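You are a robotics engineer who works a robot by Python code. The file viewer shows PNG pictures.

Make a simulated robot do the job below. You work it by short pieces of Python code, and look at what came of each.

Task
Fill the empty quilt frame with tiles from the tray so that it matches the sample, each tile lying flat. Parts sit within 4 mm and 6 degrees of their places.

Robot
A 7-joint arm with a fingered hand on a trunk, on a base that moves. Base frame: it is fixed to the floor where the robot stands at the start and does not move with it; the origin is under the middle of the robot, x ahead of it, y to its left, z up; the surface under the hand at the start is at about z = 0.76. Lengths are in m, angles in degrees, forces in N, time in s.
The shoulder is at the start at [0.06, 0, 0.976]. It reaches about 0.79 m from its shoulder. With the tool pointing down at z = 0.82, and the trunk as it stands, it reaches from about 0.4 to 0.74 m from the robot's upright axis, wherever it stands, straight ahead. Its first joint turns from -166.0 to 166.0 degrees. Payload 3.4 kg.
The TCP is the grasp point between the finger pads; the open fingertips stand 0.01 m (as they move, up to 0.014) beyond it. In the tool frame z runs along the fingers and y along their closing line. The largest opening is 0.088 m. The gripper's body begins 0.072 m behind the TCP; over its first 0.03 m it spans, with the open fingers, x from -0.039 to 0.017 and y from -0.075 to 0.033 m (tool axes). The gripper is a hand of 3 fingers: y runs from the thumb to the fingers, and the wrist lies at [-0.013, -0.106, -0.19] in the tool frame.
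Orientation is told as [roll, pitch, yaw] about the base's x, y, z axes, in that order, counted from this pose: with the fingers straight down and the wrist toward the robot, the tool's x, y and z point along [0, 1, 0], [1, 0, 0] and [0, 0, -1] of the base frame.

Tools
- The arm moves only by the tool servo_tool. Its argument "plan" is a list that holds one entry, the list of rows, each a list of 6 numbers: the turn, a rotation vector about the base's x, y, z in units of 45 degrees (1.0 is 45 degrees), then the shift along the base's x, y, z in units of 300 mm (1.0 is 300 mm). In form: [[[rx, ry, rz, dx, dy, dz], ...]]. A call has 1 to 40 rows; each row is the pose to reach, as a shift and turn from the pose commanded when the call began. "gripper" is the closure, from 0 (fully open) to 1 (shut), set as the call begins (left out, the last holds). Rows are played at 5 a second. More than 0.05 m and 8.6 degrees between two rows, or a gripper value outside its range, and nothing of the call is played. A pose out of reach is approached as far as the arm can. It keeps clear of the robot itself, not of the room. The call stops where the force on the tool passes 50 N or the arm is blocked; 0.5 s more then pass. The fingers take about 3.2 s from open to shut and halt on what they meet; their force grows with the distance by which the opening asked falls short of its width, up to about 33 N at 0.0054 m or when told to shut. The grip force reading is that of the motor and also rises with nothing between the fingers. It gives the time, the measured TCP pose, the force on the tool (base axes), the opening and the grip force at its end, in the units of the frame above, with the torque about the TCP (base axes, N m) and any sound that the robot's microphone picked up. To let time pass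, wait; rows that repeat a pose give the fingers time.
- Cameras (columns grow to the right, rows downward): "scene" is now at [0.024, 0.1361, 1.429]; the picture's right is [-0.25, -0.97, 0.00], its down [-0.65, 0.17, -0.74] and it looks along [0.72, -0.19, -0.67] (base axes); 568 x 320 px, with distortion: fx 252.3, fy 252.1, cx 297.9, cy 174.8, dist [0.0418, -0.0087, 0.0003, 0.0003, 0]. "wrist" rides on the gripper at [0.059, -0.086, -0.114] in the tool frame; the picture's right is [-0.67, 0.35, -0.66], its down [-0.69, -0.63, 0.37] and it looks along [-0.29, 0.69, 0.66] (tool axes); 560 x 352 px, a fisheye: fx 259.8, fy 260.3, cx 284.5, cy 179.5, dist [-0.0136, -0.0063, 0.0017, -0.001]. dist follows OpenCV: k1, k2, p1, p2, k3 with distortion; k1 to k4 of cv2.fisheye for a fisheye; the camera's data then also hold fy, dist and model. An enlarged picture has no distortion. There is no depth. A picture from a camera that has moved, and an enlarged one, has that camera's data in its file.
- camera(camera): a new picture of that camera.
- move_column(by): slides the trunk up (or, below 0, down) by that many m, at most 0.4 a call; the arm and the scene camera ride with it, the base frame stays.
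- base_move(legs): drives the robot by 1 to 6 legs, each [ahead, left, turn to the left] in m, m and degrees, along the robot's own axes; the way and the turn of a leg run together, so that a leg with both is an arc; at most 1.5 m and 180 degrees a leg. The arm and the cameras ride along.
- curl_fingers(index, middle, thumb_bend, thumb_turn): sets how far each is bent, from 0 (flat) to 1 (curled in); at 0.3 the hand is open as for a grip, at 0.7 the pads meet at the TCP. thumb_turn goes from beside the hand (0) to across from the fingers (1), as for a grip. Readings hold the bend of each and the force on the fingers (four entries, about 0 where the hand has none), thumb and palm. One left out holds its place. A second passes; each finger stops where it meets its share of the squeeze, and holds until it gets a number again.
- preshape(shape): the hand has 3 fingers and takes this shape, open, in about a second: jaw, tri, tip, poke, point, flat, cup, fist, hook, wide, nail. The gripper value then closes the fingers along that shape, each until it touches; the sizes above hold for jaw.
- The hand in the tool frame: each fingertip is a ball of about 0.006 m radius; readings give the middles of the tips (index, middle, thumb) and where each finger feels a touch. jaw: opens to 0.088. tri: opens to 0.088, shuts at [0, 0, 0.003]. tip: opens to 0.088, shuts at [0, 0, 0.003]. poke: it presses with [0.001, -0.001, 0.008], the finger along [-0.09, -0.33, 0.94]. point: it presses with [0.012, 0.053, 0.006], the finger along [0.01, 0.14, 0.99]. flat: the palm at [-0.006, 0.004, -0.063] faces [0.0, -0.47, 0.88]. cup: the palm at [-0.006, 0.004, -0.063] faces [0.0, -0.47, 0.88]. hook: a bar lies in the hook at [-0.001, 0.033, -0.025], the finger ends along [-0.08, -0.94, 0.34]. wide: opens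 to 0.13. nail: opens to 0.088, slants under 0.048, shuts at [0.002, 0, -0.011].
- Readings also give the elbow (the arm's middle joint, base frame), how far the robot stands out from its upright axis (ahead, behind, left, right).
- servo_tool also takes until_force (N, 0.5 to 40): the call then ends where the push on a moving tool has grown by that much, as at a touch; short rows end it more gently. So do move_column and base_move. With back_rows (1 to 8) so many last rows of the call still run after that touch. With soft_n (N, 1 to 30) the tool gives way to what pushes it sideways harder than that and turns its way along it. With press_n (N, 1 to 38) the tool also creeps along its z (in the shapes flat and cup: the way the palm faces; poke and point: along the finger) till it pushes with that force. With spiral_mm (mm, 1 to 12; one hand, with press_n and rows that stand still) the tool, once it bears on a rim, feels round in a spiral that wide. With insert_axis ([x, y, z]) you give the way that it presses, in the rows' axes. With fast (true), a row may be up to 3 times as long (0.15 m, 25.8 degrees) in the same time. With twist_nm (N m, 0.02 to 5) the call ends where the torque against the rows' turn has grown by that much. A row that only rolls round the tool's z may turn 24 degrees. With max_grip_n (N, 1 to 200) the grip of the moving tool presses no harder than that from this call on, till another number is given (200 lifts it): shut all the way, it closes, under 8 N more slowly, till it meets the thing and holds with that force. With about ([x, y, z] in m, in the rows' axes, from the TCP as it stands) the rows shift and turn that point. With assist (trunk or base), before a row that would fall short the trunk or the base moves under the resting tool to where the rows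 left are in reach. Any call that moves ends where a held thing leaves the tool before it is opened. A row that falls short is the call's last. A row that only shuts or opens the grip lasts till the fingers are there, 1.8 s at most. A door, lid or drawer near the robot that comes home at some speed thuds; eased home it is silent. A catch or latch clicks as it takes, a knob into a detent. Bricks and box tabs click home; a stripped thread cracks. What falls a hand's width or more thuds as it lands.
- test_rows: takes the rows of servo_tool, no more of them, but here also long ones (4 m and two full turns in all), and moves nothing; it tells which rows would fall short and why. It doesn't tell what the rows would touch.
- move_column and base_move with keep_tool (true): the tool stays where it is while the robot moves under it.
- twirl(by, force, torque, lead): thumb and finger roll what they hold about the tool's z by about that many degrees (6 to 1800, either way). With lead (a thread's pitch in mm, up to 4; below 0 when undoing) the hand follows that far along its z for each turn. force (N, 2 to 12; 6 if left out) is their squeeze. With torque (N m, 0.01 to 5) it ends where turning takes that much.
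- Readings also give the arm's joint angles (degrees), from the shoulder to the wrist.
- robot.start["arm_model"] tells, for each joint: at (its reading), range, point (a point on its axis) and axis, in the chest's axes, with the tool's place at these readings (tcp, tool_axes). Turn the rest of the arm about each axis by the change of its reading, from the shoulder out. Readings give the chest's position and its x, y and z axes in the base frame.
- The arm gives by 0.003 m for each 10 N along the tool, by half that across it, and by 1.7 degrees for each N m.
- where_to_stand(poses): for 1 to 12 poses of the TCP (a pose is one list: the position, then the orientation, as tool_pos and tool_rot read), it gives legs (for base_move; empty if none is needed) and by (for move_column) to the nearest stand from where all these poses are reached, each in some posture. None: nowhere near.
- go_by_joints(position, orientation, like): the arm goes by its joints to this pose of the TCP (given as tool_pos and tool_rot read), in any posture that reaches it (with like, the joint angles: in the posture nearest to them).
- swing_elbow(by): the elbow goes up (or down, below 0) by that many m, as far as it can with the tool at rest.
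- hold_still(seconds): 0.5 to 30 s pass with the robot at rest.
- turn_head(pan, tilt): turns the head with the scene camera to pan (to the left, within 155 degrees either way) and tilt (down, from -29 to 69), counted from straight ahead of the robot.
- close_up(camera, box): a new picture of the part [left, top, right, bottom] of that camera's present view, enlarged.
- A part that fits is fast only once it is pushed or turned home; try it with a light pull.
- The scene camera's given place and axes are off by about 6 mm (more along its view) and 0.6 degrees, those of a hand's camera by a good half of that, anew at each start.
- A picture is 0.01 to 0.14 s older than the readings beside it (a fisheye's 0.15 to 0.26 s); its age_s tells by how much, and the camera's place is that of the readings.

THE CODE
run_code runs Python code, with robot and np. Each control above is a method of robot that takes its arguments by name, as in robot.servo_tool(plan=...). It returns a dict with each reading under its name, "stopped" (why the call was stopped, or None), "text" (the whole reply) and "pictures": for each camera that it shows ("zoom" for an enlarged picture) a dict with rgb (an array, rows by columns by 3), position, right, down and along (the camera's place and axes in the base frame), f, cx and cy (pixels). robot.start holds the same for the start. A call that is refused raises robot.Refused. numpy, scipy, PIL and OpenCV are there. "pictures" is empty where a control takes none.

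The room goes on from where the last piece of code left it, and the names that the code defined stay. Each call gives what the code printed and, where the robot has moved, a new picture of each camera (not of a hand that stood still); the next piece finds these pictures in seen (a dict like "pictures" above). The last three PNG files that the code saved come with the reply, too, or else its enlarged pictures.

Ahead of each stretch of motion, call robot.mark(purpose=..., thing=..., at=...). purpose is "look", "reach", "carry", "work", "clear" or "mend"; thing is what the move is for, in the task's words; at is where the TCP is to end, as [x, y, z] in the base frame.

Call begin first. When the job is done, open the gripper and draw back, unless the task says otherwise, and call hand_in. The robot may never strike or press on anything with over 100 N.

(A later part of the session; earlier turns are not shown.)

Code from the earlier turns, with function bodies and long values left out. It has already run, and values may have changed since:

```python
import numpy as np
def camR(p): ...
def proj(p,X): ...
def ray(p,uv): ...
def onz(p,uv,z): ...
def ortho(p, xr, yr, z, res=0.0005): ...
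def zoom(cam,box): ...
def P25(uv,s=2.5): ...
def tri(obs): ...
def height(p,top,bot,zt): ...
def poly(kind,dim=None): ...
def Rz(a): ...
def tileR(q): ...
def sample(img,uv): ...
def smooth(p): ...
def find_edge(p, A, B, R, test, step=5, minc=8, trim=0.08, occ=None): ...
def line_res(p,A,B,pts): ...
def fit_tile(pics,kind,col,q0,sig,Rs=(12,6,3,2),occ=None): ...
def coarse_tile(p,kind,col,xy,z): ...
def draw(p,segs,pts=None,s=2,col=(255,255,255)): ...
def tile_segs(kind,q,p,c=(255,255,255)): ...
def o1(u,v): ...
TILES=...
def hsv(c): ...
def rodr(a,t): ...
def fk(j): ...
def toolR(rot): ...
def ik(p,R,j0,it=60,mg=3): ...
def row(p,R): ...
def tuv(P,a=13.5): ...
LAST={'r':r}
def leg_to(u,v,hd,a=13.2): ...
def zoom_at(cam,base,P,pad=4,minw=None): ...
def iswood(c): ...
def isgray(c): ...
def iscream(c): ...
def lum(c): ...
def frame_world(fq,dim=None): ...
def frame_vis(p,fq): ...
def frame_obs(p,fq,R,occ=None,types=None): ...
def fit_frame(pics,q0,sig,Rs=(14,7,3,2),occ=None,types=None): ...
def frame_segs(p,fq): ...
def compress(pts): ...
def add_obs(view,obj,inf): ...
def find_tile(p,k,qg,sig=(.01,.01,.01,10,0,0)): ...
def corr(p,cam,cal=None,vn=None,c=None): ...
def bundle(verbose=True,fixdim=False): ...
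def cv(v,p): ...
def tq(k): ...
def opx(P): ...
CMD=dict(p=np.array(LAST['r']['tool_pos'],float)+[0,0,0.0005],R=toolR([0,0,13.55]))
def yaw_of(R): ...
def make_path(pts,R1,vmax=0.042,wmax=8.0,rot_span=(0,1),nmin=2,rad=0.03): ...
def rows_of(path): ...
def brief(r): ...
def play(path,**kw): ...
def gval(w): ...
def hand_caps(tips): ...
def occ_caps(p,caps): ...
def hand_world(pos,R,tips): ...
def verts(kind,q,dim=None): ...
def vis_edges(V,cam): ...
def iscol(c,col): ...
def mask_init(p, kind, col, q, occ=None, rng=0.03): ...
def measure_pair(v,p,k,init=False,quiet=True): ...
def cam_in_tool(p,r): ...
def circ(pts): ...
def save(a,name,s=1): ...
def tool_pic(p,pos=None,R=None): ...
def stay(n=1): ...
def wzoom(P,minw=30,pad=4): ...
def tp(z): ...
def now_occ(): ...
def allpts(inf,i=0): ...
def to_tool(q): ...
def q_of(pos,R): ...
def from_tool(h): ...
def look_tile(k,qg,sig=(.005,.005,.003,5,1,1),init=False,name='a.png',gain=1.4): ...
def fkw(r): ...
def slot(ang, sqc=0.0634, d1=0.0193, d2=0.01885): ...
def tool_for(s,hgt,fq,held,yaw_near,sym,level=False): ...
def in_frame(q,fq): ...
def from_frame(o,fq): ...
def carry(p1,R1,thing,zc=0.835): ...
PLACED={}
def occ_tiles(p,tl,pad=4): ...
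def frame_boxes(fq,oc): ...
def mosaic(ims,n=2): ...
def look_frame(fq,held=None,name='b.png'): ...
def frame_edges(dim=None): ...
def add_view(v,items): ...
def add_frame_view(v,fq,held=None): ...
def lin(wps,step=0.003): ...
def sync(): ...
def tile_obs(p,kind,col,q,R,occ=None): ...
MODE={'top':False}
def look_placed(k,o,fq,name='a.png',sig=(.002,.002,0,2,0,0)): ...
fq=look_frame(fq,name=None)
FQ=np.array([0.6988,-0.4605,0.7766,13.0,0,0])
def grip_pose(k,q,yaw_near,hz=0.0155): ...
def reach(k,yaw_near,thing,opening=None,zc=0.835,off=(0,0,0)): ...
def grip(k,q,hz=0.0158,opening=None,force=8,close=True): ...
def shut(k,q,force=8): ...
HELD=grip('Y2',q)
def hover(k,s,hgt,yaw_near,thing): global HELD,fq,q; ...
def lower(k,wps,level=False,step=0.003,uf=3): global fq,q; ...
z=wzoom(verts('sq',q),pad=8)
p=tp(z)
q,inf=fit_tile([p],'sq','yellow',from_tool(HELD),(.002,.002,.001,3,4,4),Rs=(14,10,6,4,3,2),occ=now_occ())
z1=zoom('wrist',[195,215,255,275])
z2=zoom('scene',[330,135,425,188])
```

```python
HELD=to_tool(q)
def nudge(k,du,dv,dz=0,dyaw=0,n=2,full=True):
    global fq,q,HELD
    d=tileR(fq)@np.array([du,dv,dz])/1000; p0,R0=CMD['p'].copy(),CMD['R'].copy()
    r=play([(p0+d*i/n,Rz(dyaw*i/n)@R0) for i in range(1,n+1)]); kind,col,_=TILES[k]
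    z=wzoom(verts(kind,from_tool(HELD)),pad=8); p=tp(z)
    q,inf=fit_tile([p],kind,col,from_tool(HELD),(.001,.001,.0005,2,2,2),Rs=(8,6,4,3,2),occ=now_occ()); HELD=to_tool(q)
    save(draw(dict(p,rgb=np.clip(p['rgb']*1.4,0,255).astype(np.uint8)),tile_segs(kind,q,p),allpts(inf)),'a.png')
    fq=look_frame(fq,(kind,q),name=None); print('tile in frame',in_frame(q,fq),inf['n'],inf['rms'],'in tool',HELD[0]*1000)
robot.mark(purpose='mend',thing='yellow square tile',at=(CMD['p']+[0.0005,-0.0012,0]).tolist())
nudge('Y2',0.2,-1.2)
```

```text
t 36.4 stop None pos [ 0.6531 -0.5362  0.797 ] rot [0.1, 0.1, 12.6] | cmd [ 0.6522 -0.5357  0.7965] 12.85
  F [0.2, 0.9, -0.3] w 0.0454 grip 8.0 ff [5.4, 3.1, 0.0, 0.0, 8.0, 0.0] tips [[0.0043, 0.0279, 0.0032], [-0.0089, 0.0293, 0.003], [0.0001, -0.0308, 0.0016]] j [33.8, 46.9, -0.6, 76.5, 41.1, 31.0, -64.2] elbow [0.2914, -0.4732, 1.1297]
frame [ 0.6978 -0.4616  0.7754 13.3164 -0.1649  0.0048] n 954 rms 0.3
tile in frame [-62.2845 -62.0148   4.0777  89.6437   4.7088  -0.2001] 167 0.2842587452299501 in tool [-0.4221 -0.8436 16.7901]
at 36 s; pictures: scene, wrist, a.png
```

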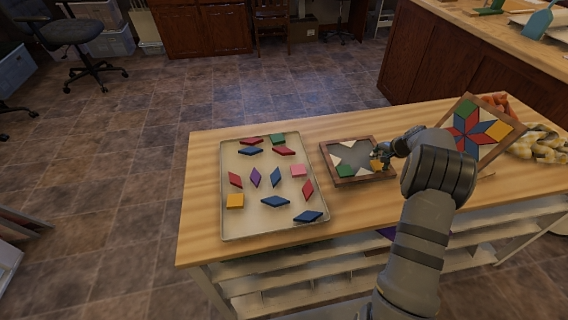

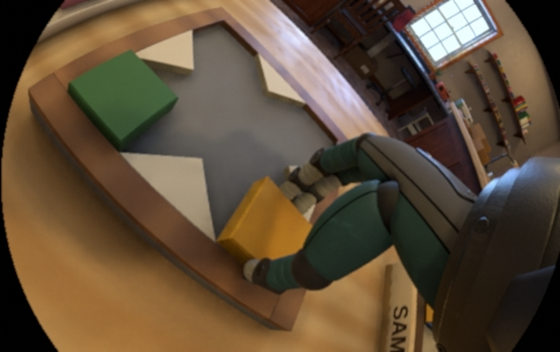

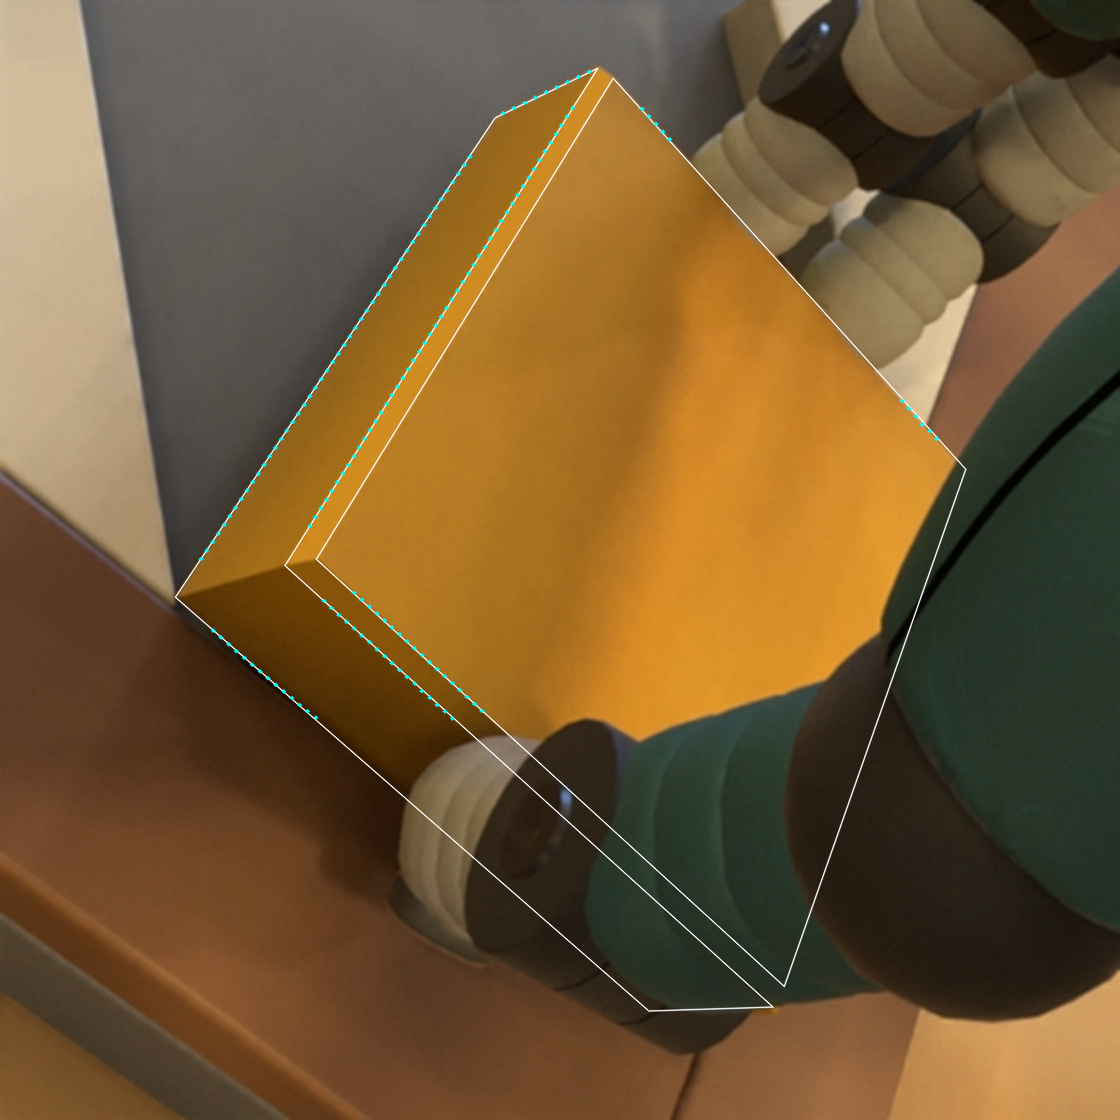

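```python
def remeasure(k):
    global fq,q,HELD
    kind,col,_=TILES[k]
    z=wzoom(verts(kind,from_tool(HELD)),pad=8); p=tp(z)
    q,inf=fit_tile([p],kind,col,from_tool(HELD),(.001,.001,.0005,2,2,2),Rs=(8,6,4,3,2),occ=now_occ()); HELD=to_tool(q)
    save(draw(dict(p,rgb=np.clip(p['rgb']*1.4,0,255).astype(np.uint8)),tile_segs(kind,q,p),allpts(inf)),'a.png')
    fq=look_frame(fq,(kind,q),name=None); print('tile in frame',in_frame(q,fq),inf['n'],inf['rms'],'in tool',HELD[0]*1000,'age',z['age_s'])
r=robot.hold_still(seconds=0.5); LAST['r']=r; brief(r); remeasure('Y2')
z1=zoom('wrist',[195,215,255,275]); save(z1['rgb']*1.8,'a.png',2)
```

```text
t 36.9 stop None pos [ 0.6532 -0.5364  0.7971] rot [0.1, 0.0, 12.6] | cmd [ 0.6522 -0.5357  0.7965] 12.85
  F [0.4, 1.0, 0.1] w 0.0454 grip 8.0 ff [5.3, 3.2, 0.0, 0.1, 7.9, 0.1] tips [[0.0043, 0.0279, 0.0032], [-0.0085, 0.0286, 0.003], [0.0001, -0.0308, 0.0016]] j [33.8, 46.9, -0.6, 76.5, 41.1, 31.0, -64.3] elbow [0.2914, -0.4732, 1.1297]
frame [ 0.6978 -0.4608  0.7759 13.3027 -0.1359  0.0372] n 1002 rms 0.3
tile in frame [-62.0952 -63.5506   3.3741  89.3951   1.3525   1.0715] 142 0.1708463581927554 in tool [-1.1583 -0.4621 17.0061] age 0.176
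at 37 s; pictures: scene, wrist, a.png
```

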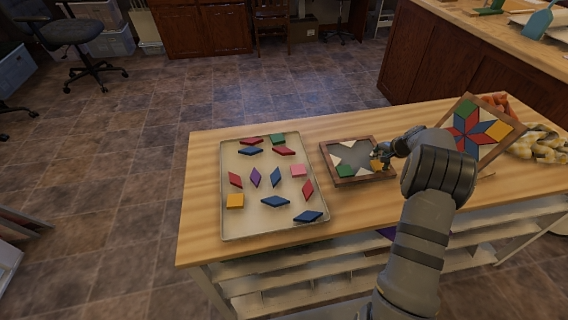

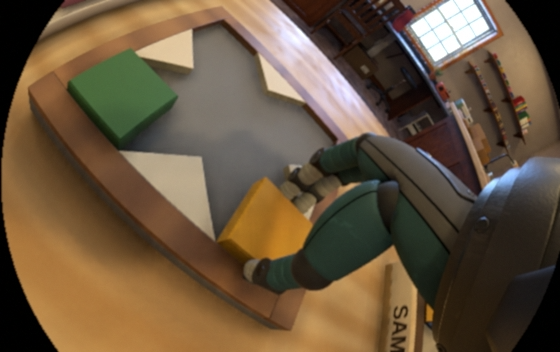

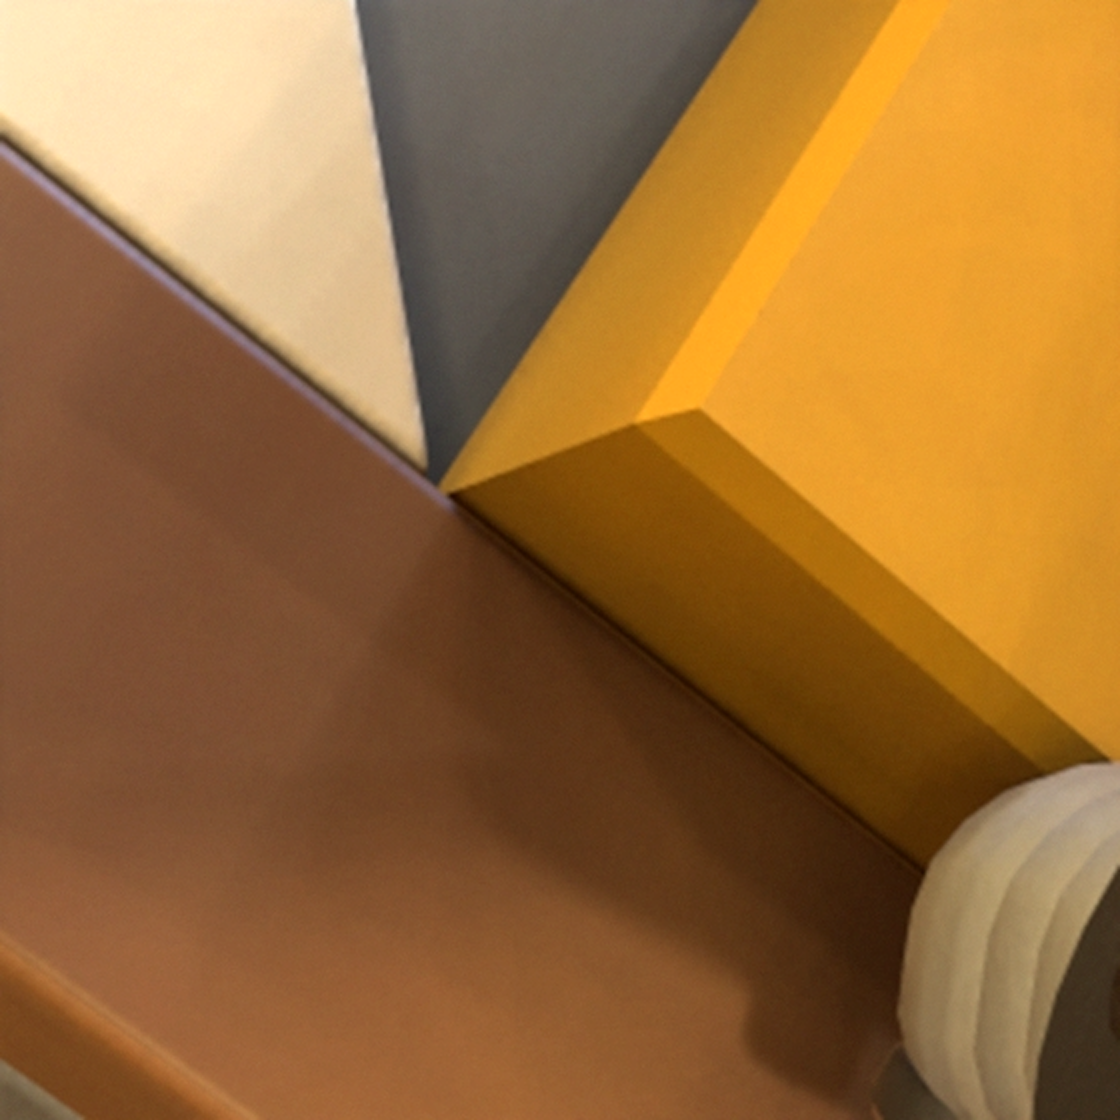

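```python
def release(k,thing,w):
    global fq
    o=in_frame(from_tool(HELD),fq); o[2]=0; o[4:]=0
    robot.mark(purpose='clear',thing=thing,at=(CMD['p']+[0,0,0.03]).tolist())
    play(stay(1),gripper=gval(w)); PLACED[k]=o
    fq=look_frame(fq,name=None); PLACED[k]=look_placed(k,o,fq); look_placed(k,PLACED[k],fq,name=None,sig=(.002,.002,.001,2,1,1))
release('Y2','yellow square tile',0.057)
```

```text
t 38.0 stop None pos [ 0.6531 -0.5365  0.7972] rot [0.0, 0.0, 12.6] | cmd [ 0.6522 -0.5357  0.7965] 12.85
  F [0.2, 0.3, -0.4] w 0.0568 grip 0.2 ff [0.0, 0.0, 0.0, 0.0, 0.0, 0.1] tips [[0.0052, 0.0335, 0.0031], [-0.0093, 0.034, 0.0031], [0.0006, -0.036, 0.0029]] j [33.8, 46.8, -0.6, 76.5, 41.1, 31.0, -64.3] elbow [0.2914, -0.4732, 1.1297]
frame [ 0.6979 -0.4606  0.7757 13.3302 -0.1086  0.0469] n 1071 rms 0.27
Y2 lies at [-62.7977 -63.2515  -0.0004  90.0821   0.       0.    ] n 190 rms 0.68 edges 5
Y2 lies at [-63.2915 -62.9837   0.8379  89.9736   0.0112  -0.0283] n 187 rms 0.18 edges 5
at 38 s; pictures: scene, wrist, a.png
```

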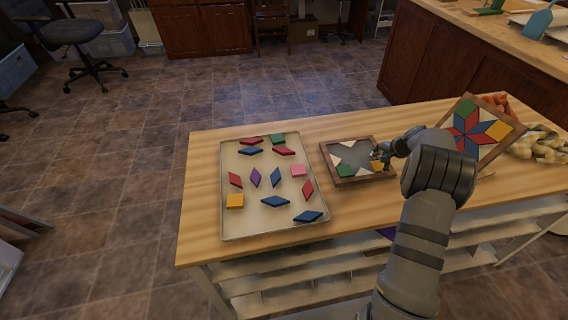

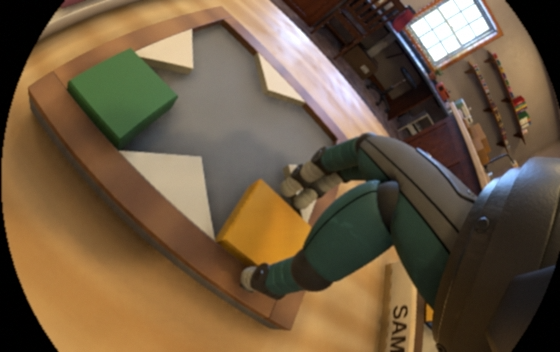

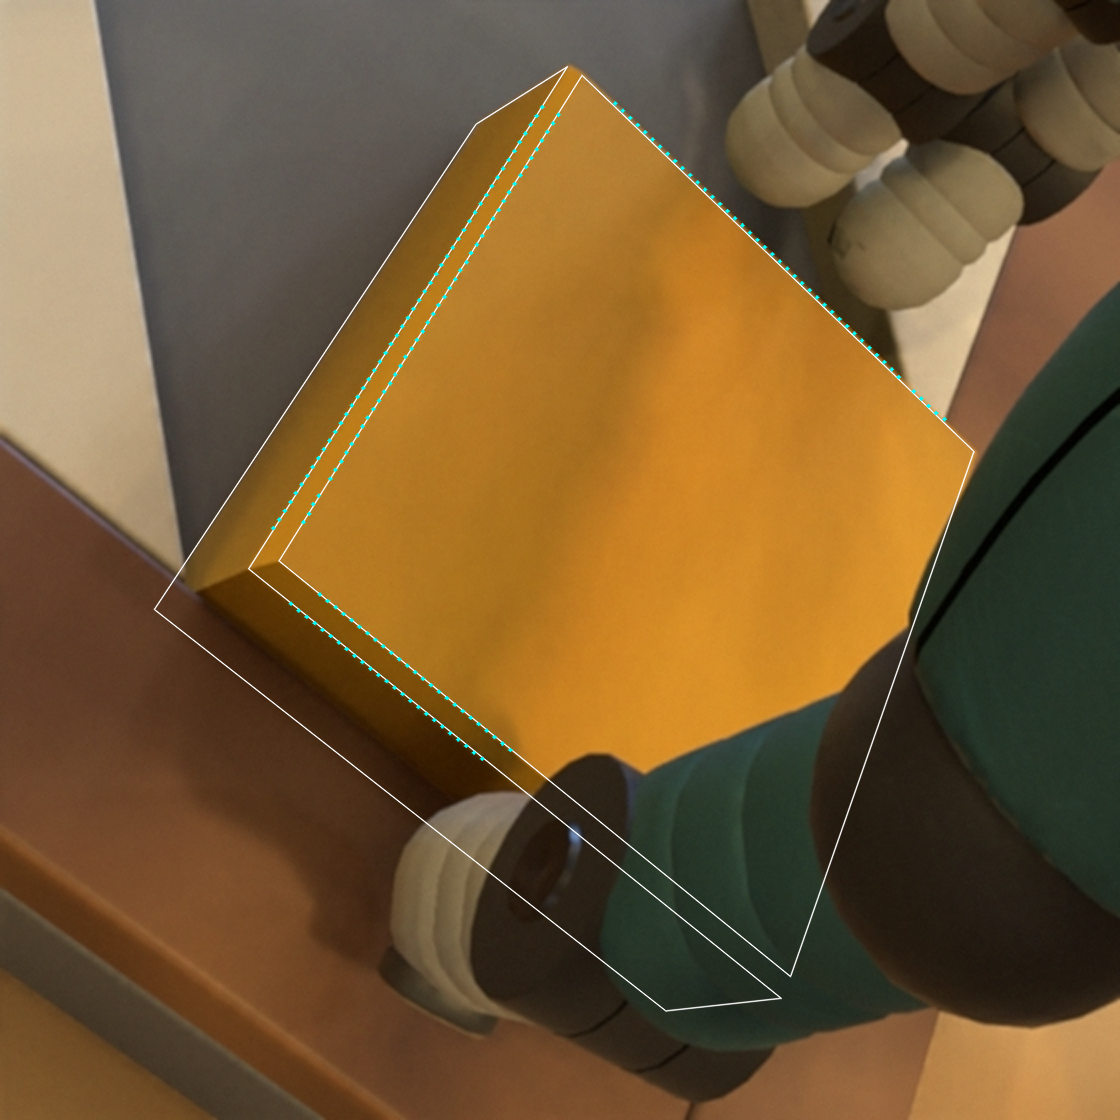

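```python
Z0=0.7
PLACED['G2']=np.array([-62.9,63.2,Z0,0.2,0,0]); PLACED['Y2']=np.array([-63.2,-63.0,Z0,0,0,0])
FQ=np.array([0.6982,-0.4606,0.7760,13.15,0,0])
def carry(p1,R1,thing,zc=0.835):
    robot.mark(purpose='carry',thing=thing,at=[float(p1[0]),float(p1[1]),float(p1[2]-0.01)])
    p0=CMD['p']; path=make_path([[p0[0],p0[1],zc],[p1[0],p1[1],max(zc+0.005,p1[2]+0.03)],p1],R1,vmax=0.04,rot_span=(0.14,0.93),rad=0.025)
    t=robot.test_rows(plan=[rows_of(path)])['text']; assert t.startswith('every'),t
    return play(path+path[-1:]*2)
def reach(k,yaw_near,thing,opening=None,zc=0.835,off=(0,0,0)):
    g,R=grip_pose(k,tq(k),yaw_near); g=g+off; p0=CMD['p']; robot.mark(purpose='reach',thing=thing,at=g.tolist())
    path=make_path([[p0[0],p0[1],max(zc+0.005,p0[2]+0.002)],[g[0],g[1],zc],g+[0,0,0.024]],R,vmax=0.045,rot_span=(0.14,0.93),rad=0.025)
    t=robot.test_rows(plan=[rows_of(path)])['text']; assert t.startswith('every'),t
    play(path+path[-1:]*2,**({'gripper':gval(opening)} if opening else {}))
    return look_tile(k,tq(k),sig=(.005,.005,.002,5,.4,.4),init=True)
def release(k,thing,w):
    global fq
    o=in_frame(from_tool(HELD),fq); o[2]=Z0; o[4:]=0
    robot.mark(purpose='clear',thing=thing,at=(CMD['p']+[0,0,0.03]).tolist())
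    play(stay(1),gripper=gval(w)); PLACED[k]=o
    fq=look_frame(fq,name=None); PLACED[k]=look_placed(k,o,fq); look_placed(k,PLACED[k],fq,name=None,sig=(.002,.002,.001,2,1,1))
q=reach('B3',-23,'blue diamond tile')
```

```text
t 42.7 stop None pos [ 0.5014 -0.1862  0.806 ] rot [0.0, -0.3, -22.9] | cmd [ 0.4993 -0.1867  0.8046] -23.17
  F [0.2, 0.0, -0.7] w 0.0568 grip 0.0 ff [0.0, 0.1, 0.0, 0.1, 0.0, 0.0] tips [[0.0052, 0.0335, 0.0031], [-0.0093, 0.034, 0.0031], [0.0006, -0.036, 0.0029]] j [-77.6, 50.1, -66.3, 109.0, 23.8, 28.6, 46.5] elbow [0.118, -0.1879, 1.1358]
shifted by [-0.001 -0.004]
B3 [ 0.4995 -0.1858  0.7636 88.9457 -0.1546 -0.1218] n 213 rms 0.15 edges 6 f 964.7 in tool [ 0.9267 -0.1289 41.0027]
at 43 s; pictures: scene, wrist, a.png
```

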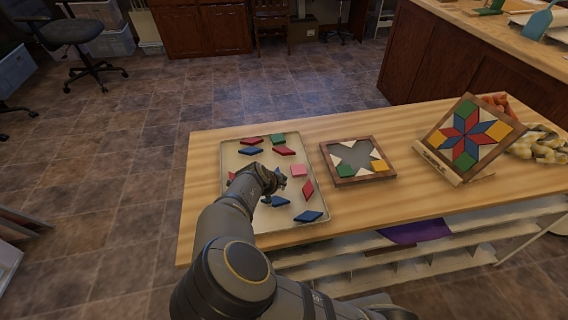

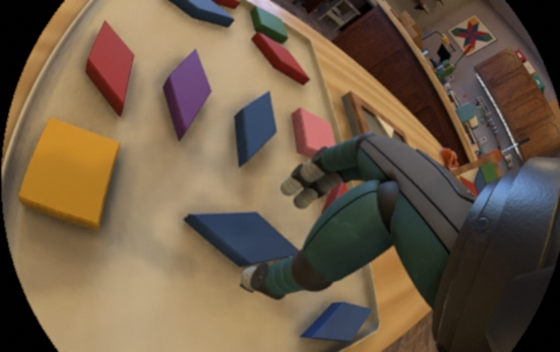

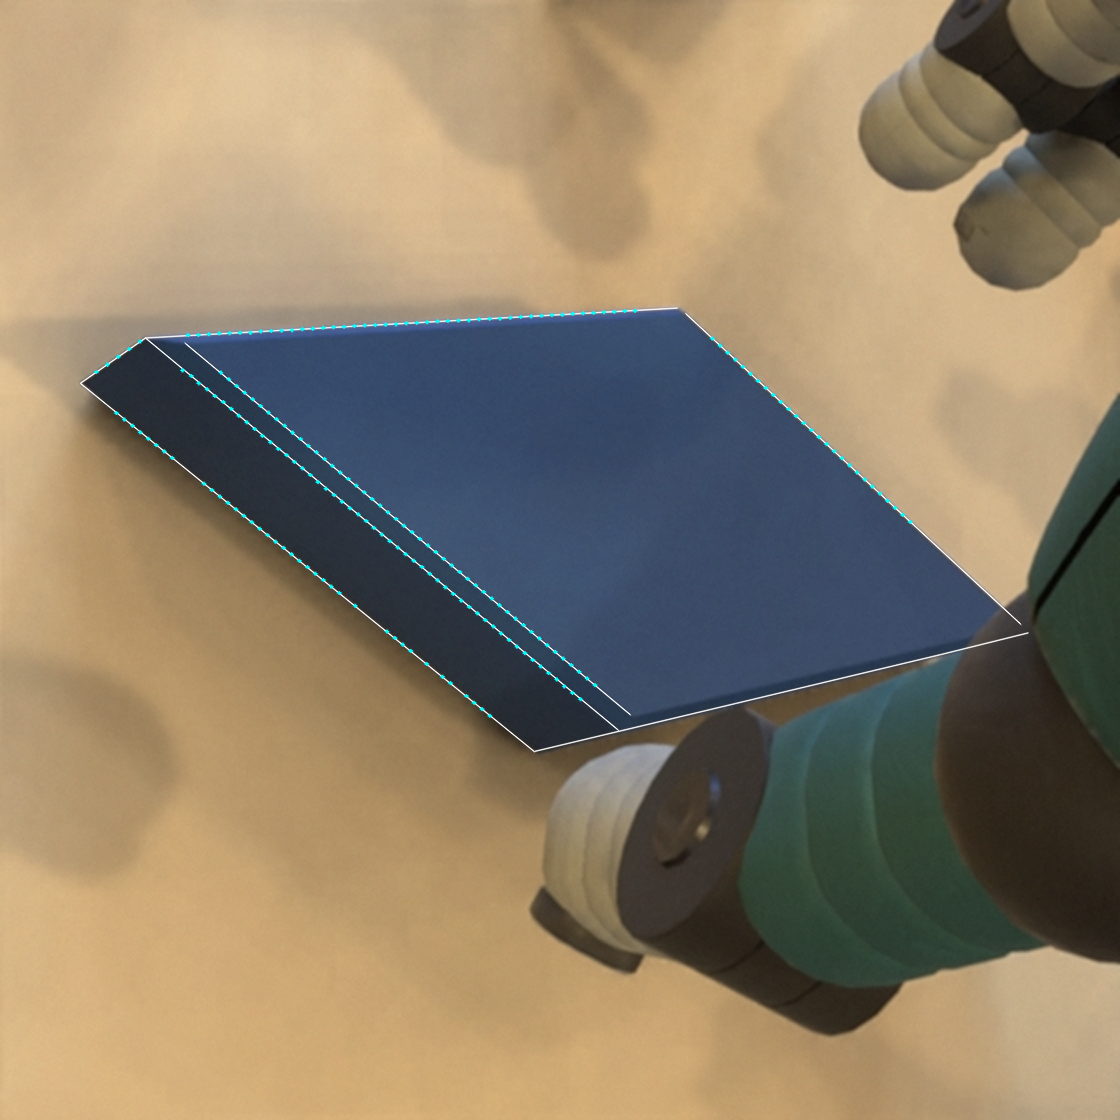

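```python
def hand_caps(tips):
    i,m,t=[np.array(x) for x in tips]; k=np.array([0,-0.0135+0.68*t[1],-0.04]); j=np.array([0,-0.008+0.85*t[1],-0.014])
    return [(t,j,0.0082),(j,k,0.0085),(k,np.array([-0.002,-0.03,-0.075]),0.0135),
            (i,i+[0.001,0.01,-0.03],0.0075),(m,m+[-0.003,0.012,-0.03],0.0075),(i+[0.001,0.01,-0.03],np.array([0,0.02,-0.07]),0.014),(m+[-0.003,0.012,-0.03],np.array([-0.015,0.02,-0.07]),0.014),
            (np.array([-0.005,0.015,-0.075]),np.array([-0.01,-0.06,-0.12]),0.03)]
HELD=grip('B3',q,hz=0.0156,opening=0.045)
```

```text
t 43.8 stop None pos [ 0.4998 -0.1892  0.7801] rot [0.0, -0.3, -23.4] | cmd [ 0.4984 -0.1884  0.7792] -23.55
  F [0.3, -0.5, 0.1] w 0.0449 grip 0.0 ff [0.0, 0.0, 0.0, 0.1, 0.1, 0.1] tips [[0.0055, 0.0275, 0.0028], [-0.0088, 0.0269, 0.0036], [-0.0005, -0.0288, 0.0033]] j [-75.8, 52.5, -63.3, 109.6, 25.3, 25.7, 47.4] elbow [0.1261, -0.1807, 1.1235]
t 45.2 stop None pos [ 0.4996 -0.1893  0.78  ] rot [0.0, -0.3, -23.4] | cmd [ 0.4984 -0.1884  0.7792] -23.55
  F [0.2, -0.3, -1.1] w 0.0299 grip 7.4 ff [5.0, 3.0, 0.1, 0.0, 8.1, 0.1] tips [[0.0055, 0.0212, 0.004], [-0.0098, 0.021, 0.0037], [0.0, -0.023, 0.0024]] j [-75.9, 52.5, -63.3, 109.7, 25.3, 25.6, 47.4] elbow [0.1261, -0.1807, 1.1235]
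  touch [[0.0051, 0.0173, 0.0042], [-0.0092, 0.0168, 0.0033], [0.0003, -0.0189, 0.0025]]
B3 [ 0.4998 -0.1834  0.7631 88.5452 -0.187   0.1322] n 178 rms 0.17 edges 6 f 910.5 in tool [ 5.0691 -0.6623 16.1396]
at 45 s; pictures: scene, wrist, a.png
```

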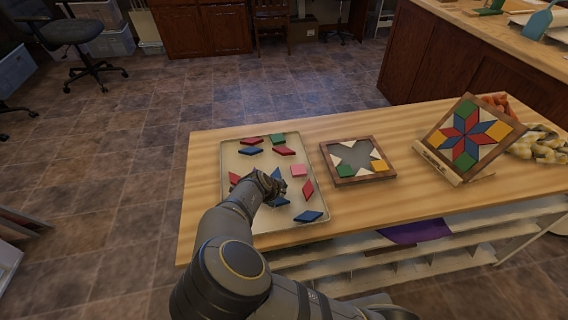

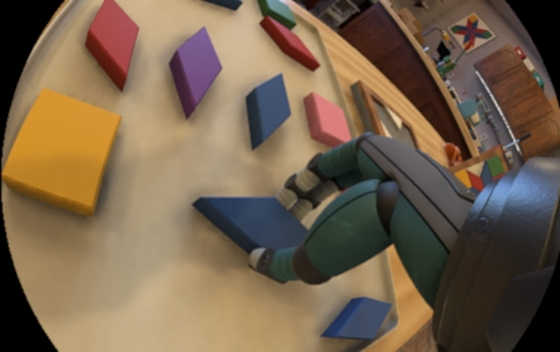

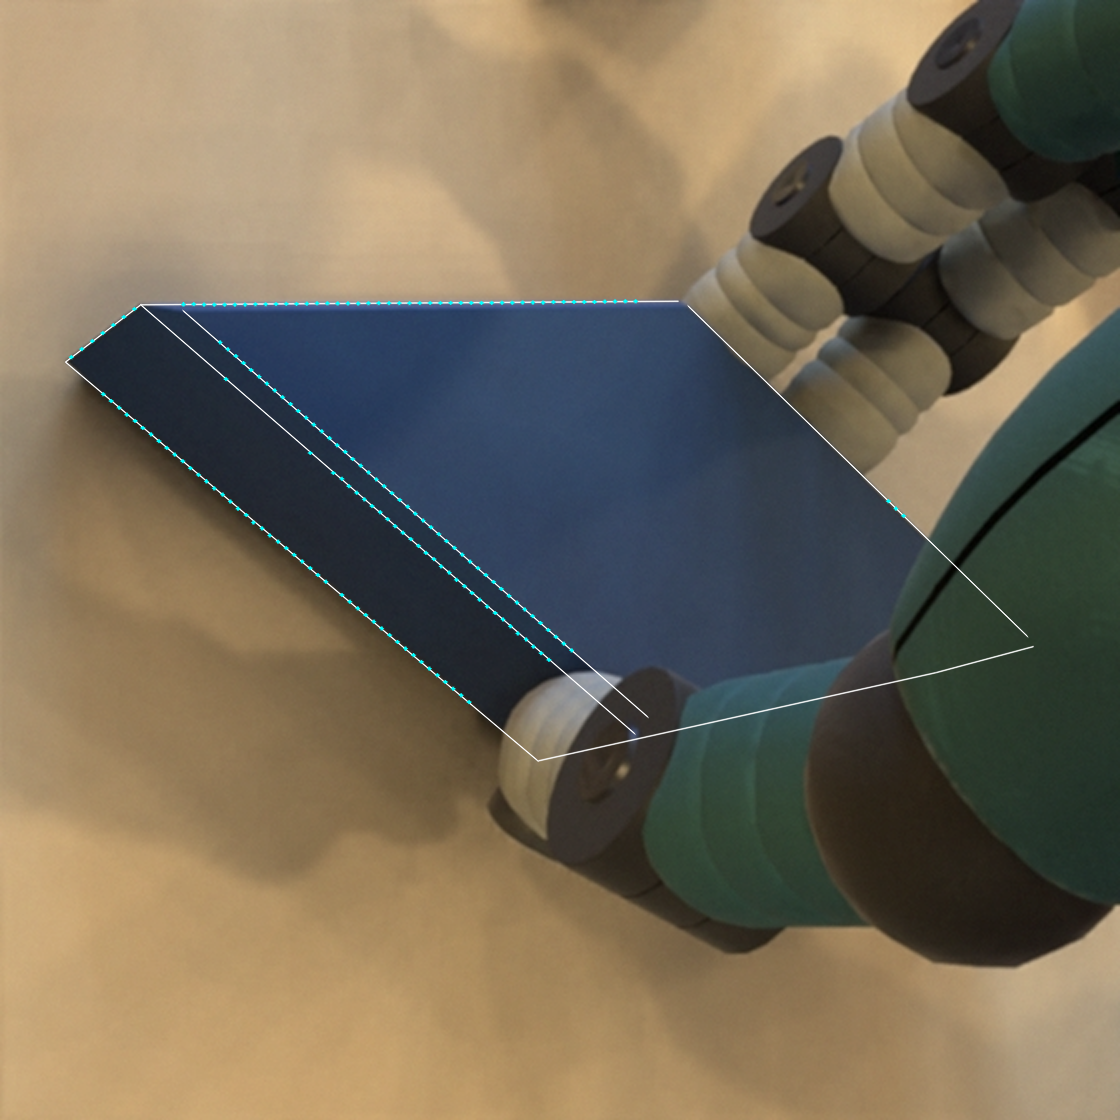

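```python
for k in ('B2','V','Y1'):
    qq=look_tile(k,tq(k),sig=(.005,.005,.002,5,.4,.4),name=None); print('   diff',(qq-tq(k))[:4]*[1000,1000,1000,1])
hover('B3',slot(247.5,d1=0.0180,d2=0.0178),0.018,-32,'blue diamond tile')
PLACED['G2']=look_placed('G2',PLACED['G2'],fq,name=None)
```

```text
B2 [  0.6031  -0.1759   0.7629 174.0397  -0.082    0.1353] n 283 rms 0.26 edges 8 f 1383.8 in tool [53.2498 91.0152 16.3224]
   diff [-0.41    0.4091 -2.2251 -0.0565]
V [ 0.5997 -0.1069  0.763  14.1629 -0.1487 -0.0067] n 256 rms 0.3 edges 8 f 924.5 in tool [115.0909  60.2878  16.2189]
   diff [-0.2026  0.5596 -2.1216 -0.    ]
Y1 [ 0.4974 -0.0575  0.7628  6.6357 -0.024  -0.0022] n 70 rms 0.63 edges 6 f 130.6 in tool [119.4926 -53.2412  16.4184]
   diff [-0.2357  1.7058 -2.3211  0.0776]
t 49.5 stop None pos [ 0.6893 -0.5112  0.8104] rot [-0.2, 0.1, -31.2] | cmd [ 0.6884 -0.5114  0.8101] -31.45
  F [-1.0, 0.0, 1.2] w 0.0305 grip 8.1 ff [5.3, 2.9, 0.0, 0.0, 8.2, 0.0] tips [[0.0048, 0.0196, 0.0028], [-0.0091, 0.02, 0.0033], [-0.0004, -0.0241, 0.0029]] j [-3.0, 56.1, -41.6, 70.6, 31.2, 29.7, 8.6] elbow [0.3204, -0.3518, 1.0997]
  touch [[0.0046, 0.0153, 0.0025], [-0.0089, 0.016, 0.0032], [0.0001, -0.0198, 0.0034]]
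B3 [ 0.6898 -0.5062  0.7941 80.7855 -0.324  -0.284 ] n 201 rms 0.23 edges 6 f 902.3 in tool [ 5.1288 -1.5319 16.0243]
frame [ 0.6981 -0.4607  0.7761 12.8734 -0.1072 -0.0617] n 889 rms 0.37
tile in frame [-18.2484 -42.5678  17.9815  67.912   -0.2609  -0.1684] aim [-18.    -43.173 247.5  ]
G2 lies at [-62.4532  63.3193   0.7      0.2194  -0.       0.    ] n 225 rms 0.85 edges 5
at 50 s; pictures: scene, wrist, a.png, b.png
```

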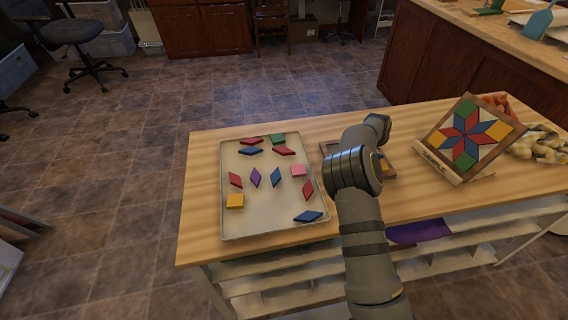

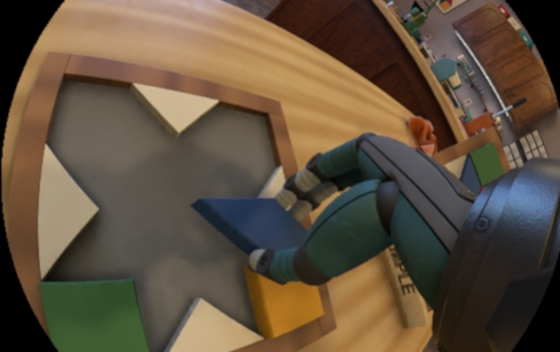

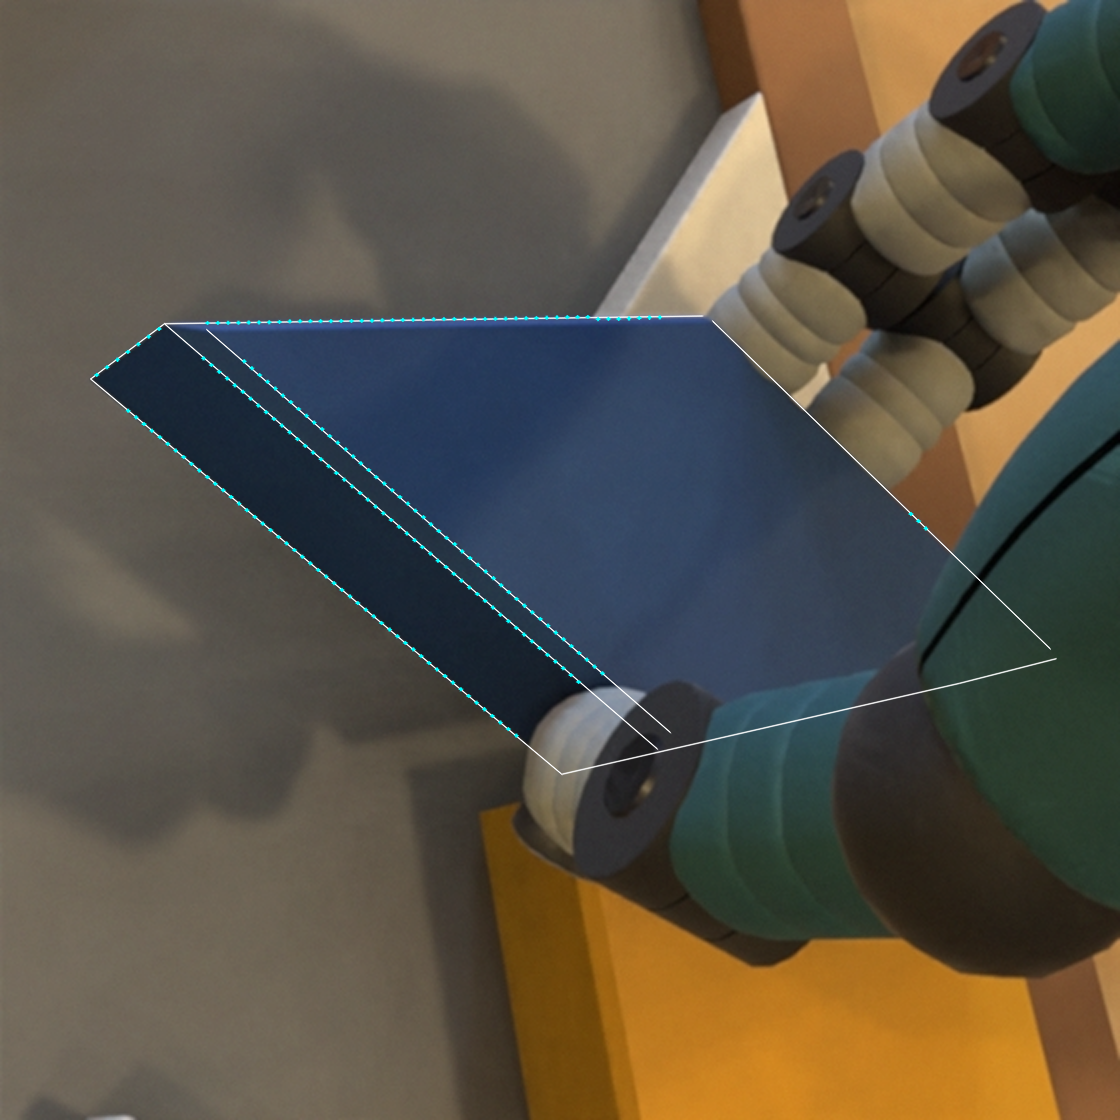

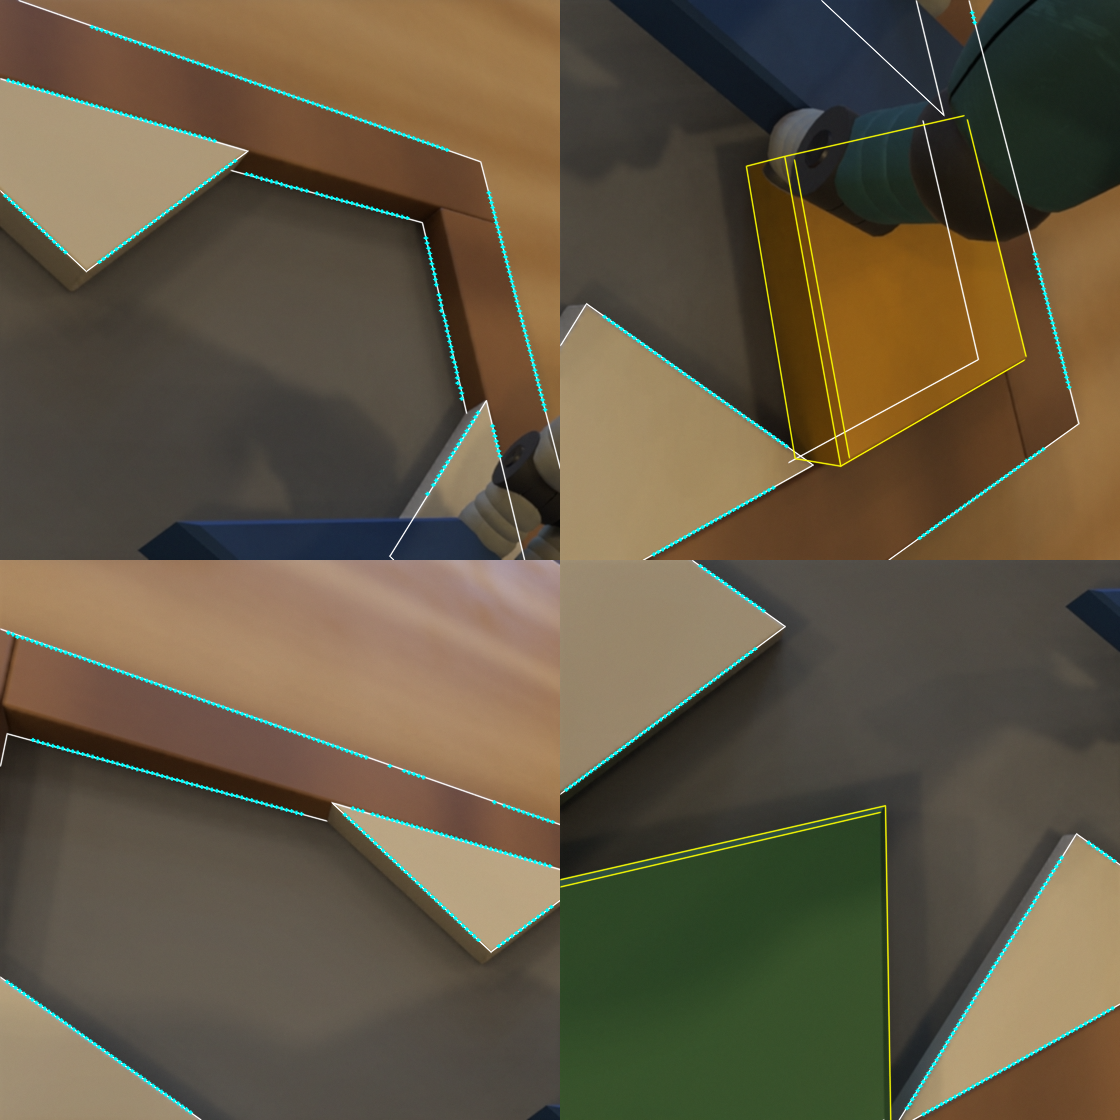

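```python
def chan(o):
    # gaps of a diamond's outer sides: distance of its middle from the axis and from the diagonal
    a,b=sorted(np.abs(o[:2])); return 'd1 %.2f d2 %.2f yaw err %.2f'%(a,(b-a)/2**.5,(o[3]%45)-22.5)
def remeasure(k,top=False):
    global fq,q,HELD
    kind,col,_=TILES[k]; q0=from_tool(HELD)
    fq=look_frame(fq,(kind,q0),name=None)
    z=wzoom(verts(kind,q0),pad=8); p=tp(z); MODE['top']=top
    try: q,inf=fit_tile([p],kind,col,q0,(.0003,.001,.0002,1.5,1,1),Rs=(8,6,4,3,2),occ=now_occ())
    finally: MODE['top']=False
    HELD=to_tool(q); o=in_frame(q,fq)
    save(draw(dict(p,rgb=np.clip(p['rgb']*1.5,0,255).astype(np.uint8)),tile_segs(kind,q,p),allpts(inf)),'a.png')
    print('tile in frame',o,chan(o) if kind=='di' else '','n',inf['n'],'rms %.2f'%inf['rms'],'in tool',HELD[0]*1000)
    return o
def lower(k,wps,level=False,step=0.003,uf=4,top=False):
    kind=TILES[k][0]; W=[tool_for(s,h,fq,HELD,yaw_of(CMD['R']),90 if kind=='sq' else 180,level) for s,h in wps]
    path=lin(W,step); p0=CMD['p'].copy(); s0=sync()
    r=play(path+path[-1:]*2,until_force=uf); print('  touch',r.get('touch'),'mean F',r.get('mean force'))
    if r['stopped']: CMD['p']=p0+sync()-s0
    return remeasure(k,top)
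o=lower('B3',[(slot(247.5,d1=0.0181,d2=0.0178),0.0072),(slot(247.5,d1=0.0191,d2=0.0188),0.0069)])
```

```text
t 51.2 stop None pos [ 0.6907 -0.5144  0.7992] rot [-0.1, 0.2, -31.7] | cmd [ 0.6883 -0.5146  0.7991] -31.86
  F [-0.2, 0.6, -0.5] w 0.0305 grip 8.1 ff [5.5, 2.9, 0.1, 0.0, 8.1, 0.0] tips [[0.0048, 0.0196, 0.0028], [-0.0091, 0.02, 0.0033], [-0.0004, -0.0241, 0.0029]] j [-2.5, 57.3, -41.1, 70.7, 31.6, 28.4, 8.8] elbow [0.3253, -0.3555, 1.0935]
  touch [[0.0046, 0.016, 0.0024], [-0.0088, 0.0155, 0.0043], [0.0002, -0.0196, 0.0029]] mean F [0.2, 0.03, -0.08]
frame [ 0.6976 -0.4608  0.7761 12.9392 -0.0688 -0.0641] n 874 rms 0.34
tile in frame [-18.6435 -45.6361   6.833   67.4936  -0.2078  -0.2523] d1 18.64 d2 19.09 yaw err -0.01 n 200 rms 0.20 in tool [ 5.1892 -1.5365 16.0316]
at 51 s; pictures: scene, wrist, a.png
```

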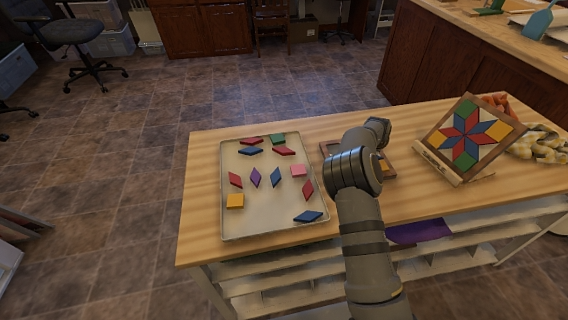

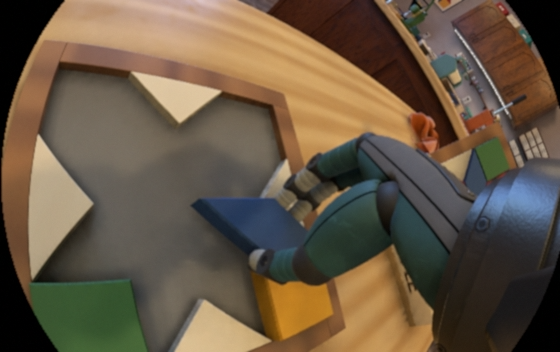

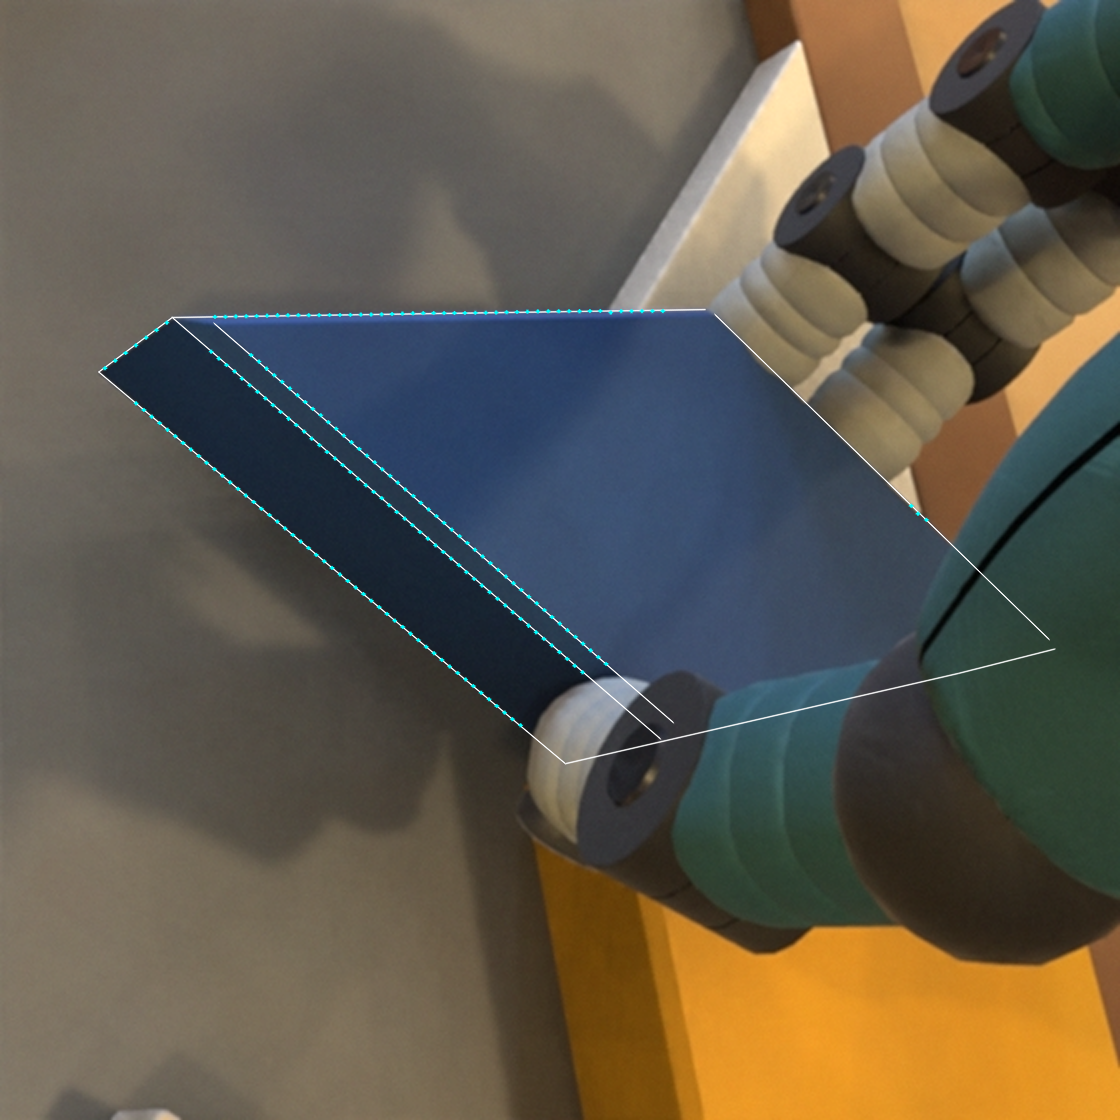

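```python
def shift(du,dv,dz=0,dyaw=0,n=1,settle=1):
    d=tileR(fq)@np.array([du,dv,dz])/1000; p0,R0=CMD['p'].copy(),CMD['R'].copy(); path=[(p0+d*i/n,Rz(dyaw*i/n)@R0) for i in range(1,n+1)]
    return play(path+path[-1:]*settle)
r=shift(-0.7,-0.4,-1.2)
if np.linalg.norm(r['ft_force'])<3.5:
    release('B3','blue diamond tile',0.042); print(chan(PLACED['B3']))
```

```text
t 51.7 stop None pos [ 0.6894 -0.5153  0.7974] rot [-0.1, 0.2, -31.7] | cmd [ 0.6877 -0.5152  0.7979] -31.86
  F [0.1, 0.4, -0.4] w 0.0305 grip 8.4 ff [5.1, 2.8, 0.0, 0.0, 8.4, 0.0] tips [[0.0048, 0.0196, 0.0028], [-0.0091, 0.0202, 0.0027], [-0.0004, -0.0241, 0.0029]] j [-2.3, 57.4, -40.9, 70.6, 31.6, 28.3, 8.8] elbow [0.3241, -0.3578, 1.0959]
t 52.8 stop None pos [ 0.6892 -0.5158  0.7973] rot [-0.1, 0.2, -31.7] | cmd [ 0.6877 -0.5152  0.7979] -31.86
  F [-0.7, 0.7, 0.2] w 0.041 grip 0.0 ff [0.1, 0.0, 0.1, 0.0, 0.0, 0.0] tips [[0.0043, 0.0266, 0.0023], [-0.0088, 0.0273, 0.0043], [0.0, -0.0289, 0.0027]] j [-2.3, 57.4, -40.9, 70.6, 31.6, 28.3, 8.8] elbow [0.3241, -0.3578, 1.0959]
frame [ 0.6978 -0.4599  0.7766 12.969  -0.0818 -0.071 ] n 889 rms 0.33
B3 lies at [-19.5857 -45.1572   0.7017  68.2503   0.       0.    ] n 180 rms 0.14 edges 4
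B3 lies at [-19.6694 -44.8585   1.0189  68.3784   0.3344   0.0097] n 176 rms 0.12 edges 4
d1 19.59 d2 18.08 yaw err 0.75
at 53 s; pictures: scene, wrist, a.png
```

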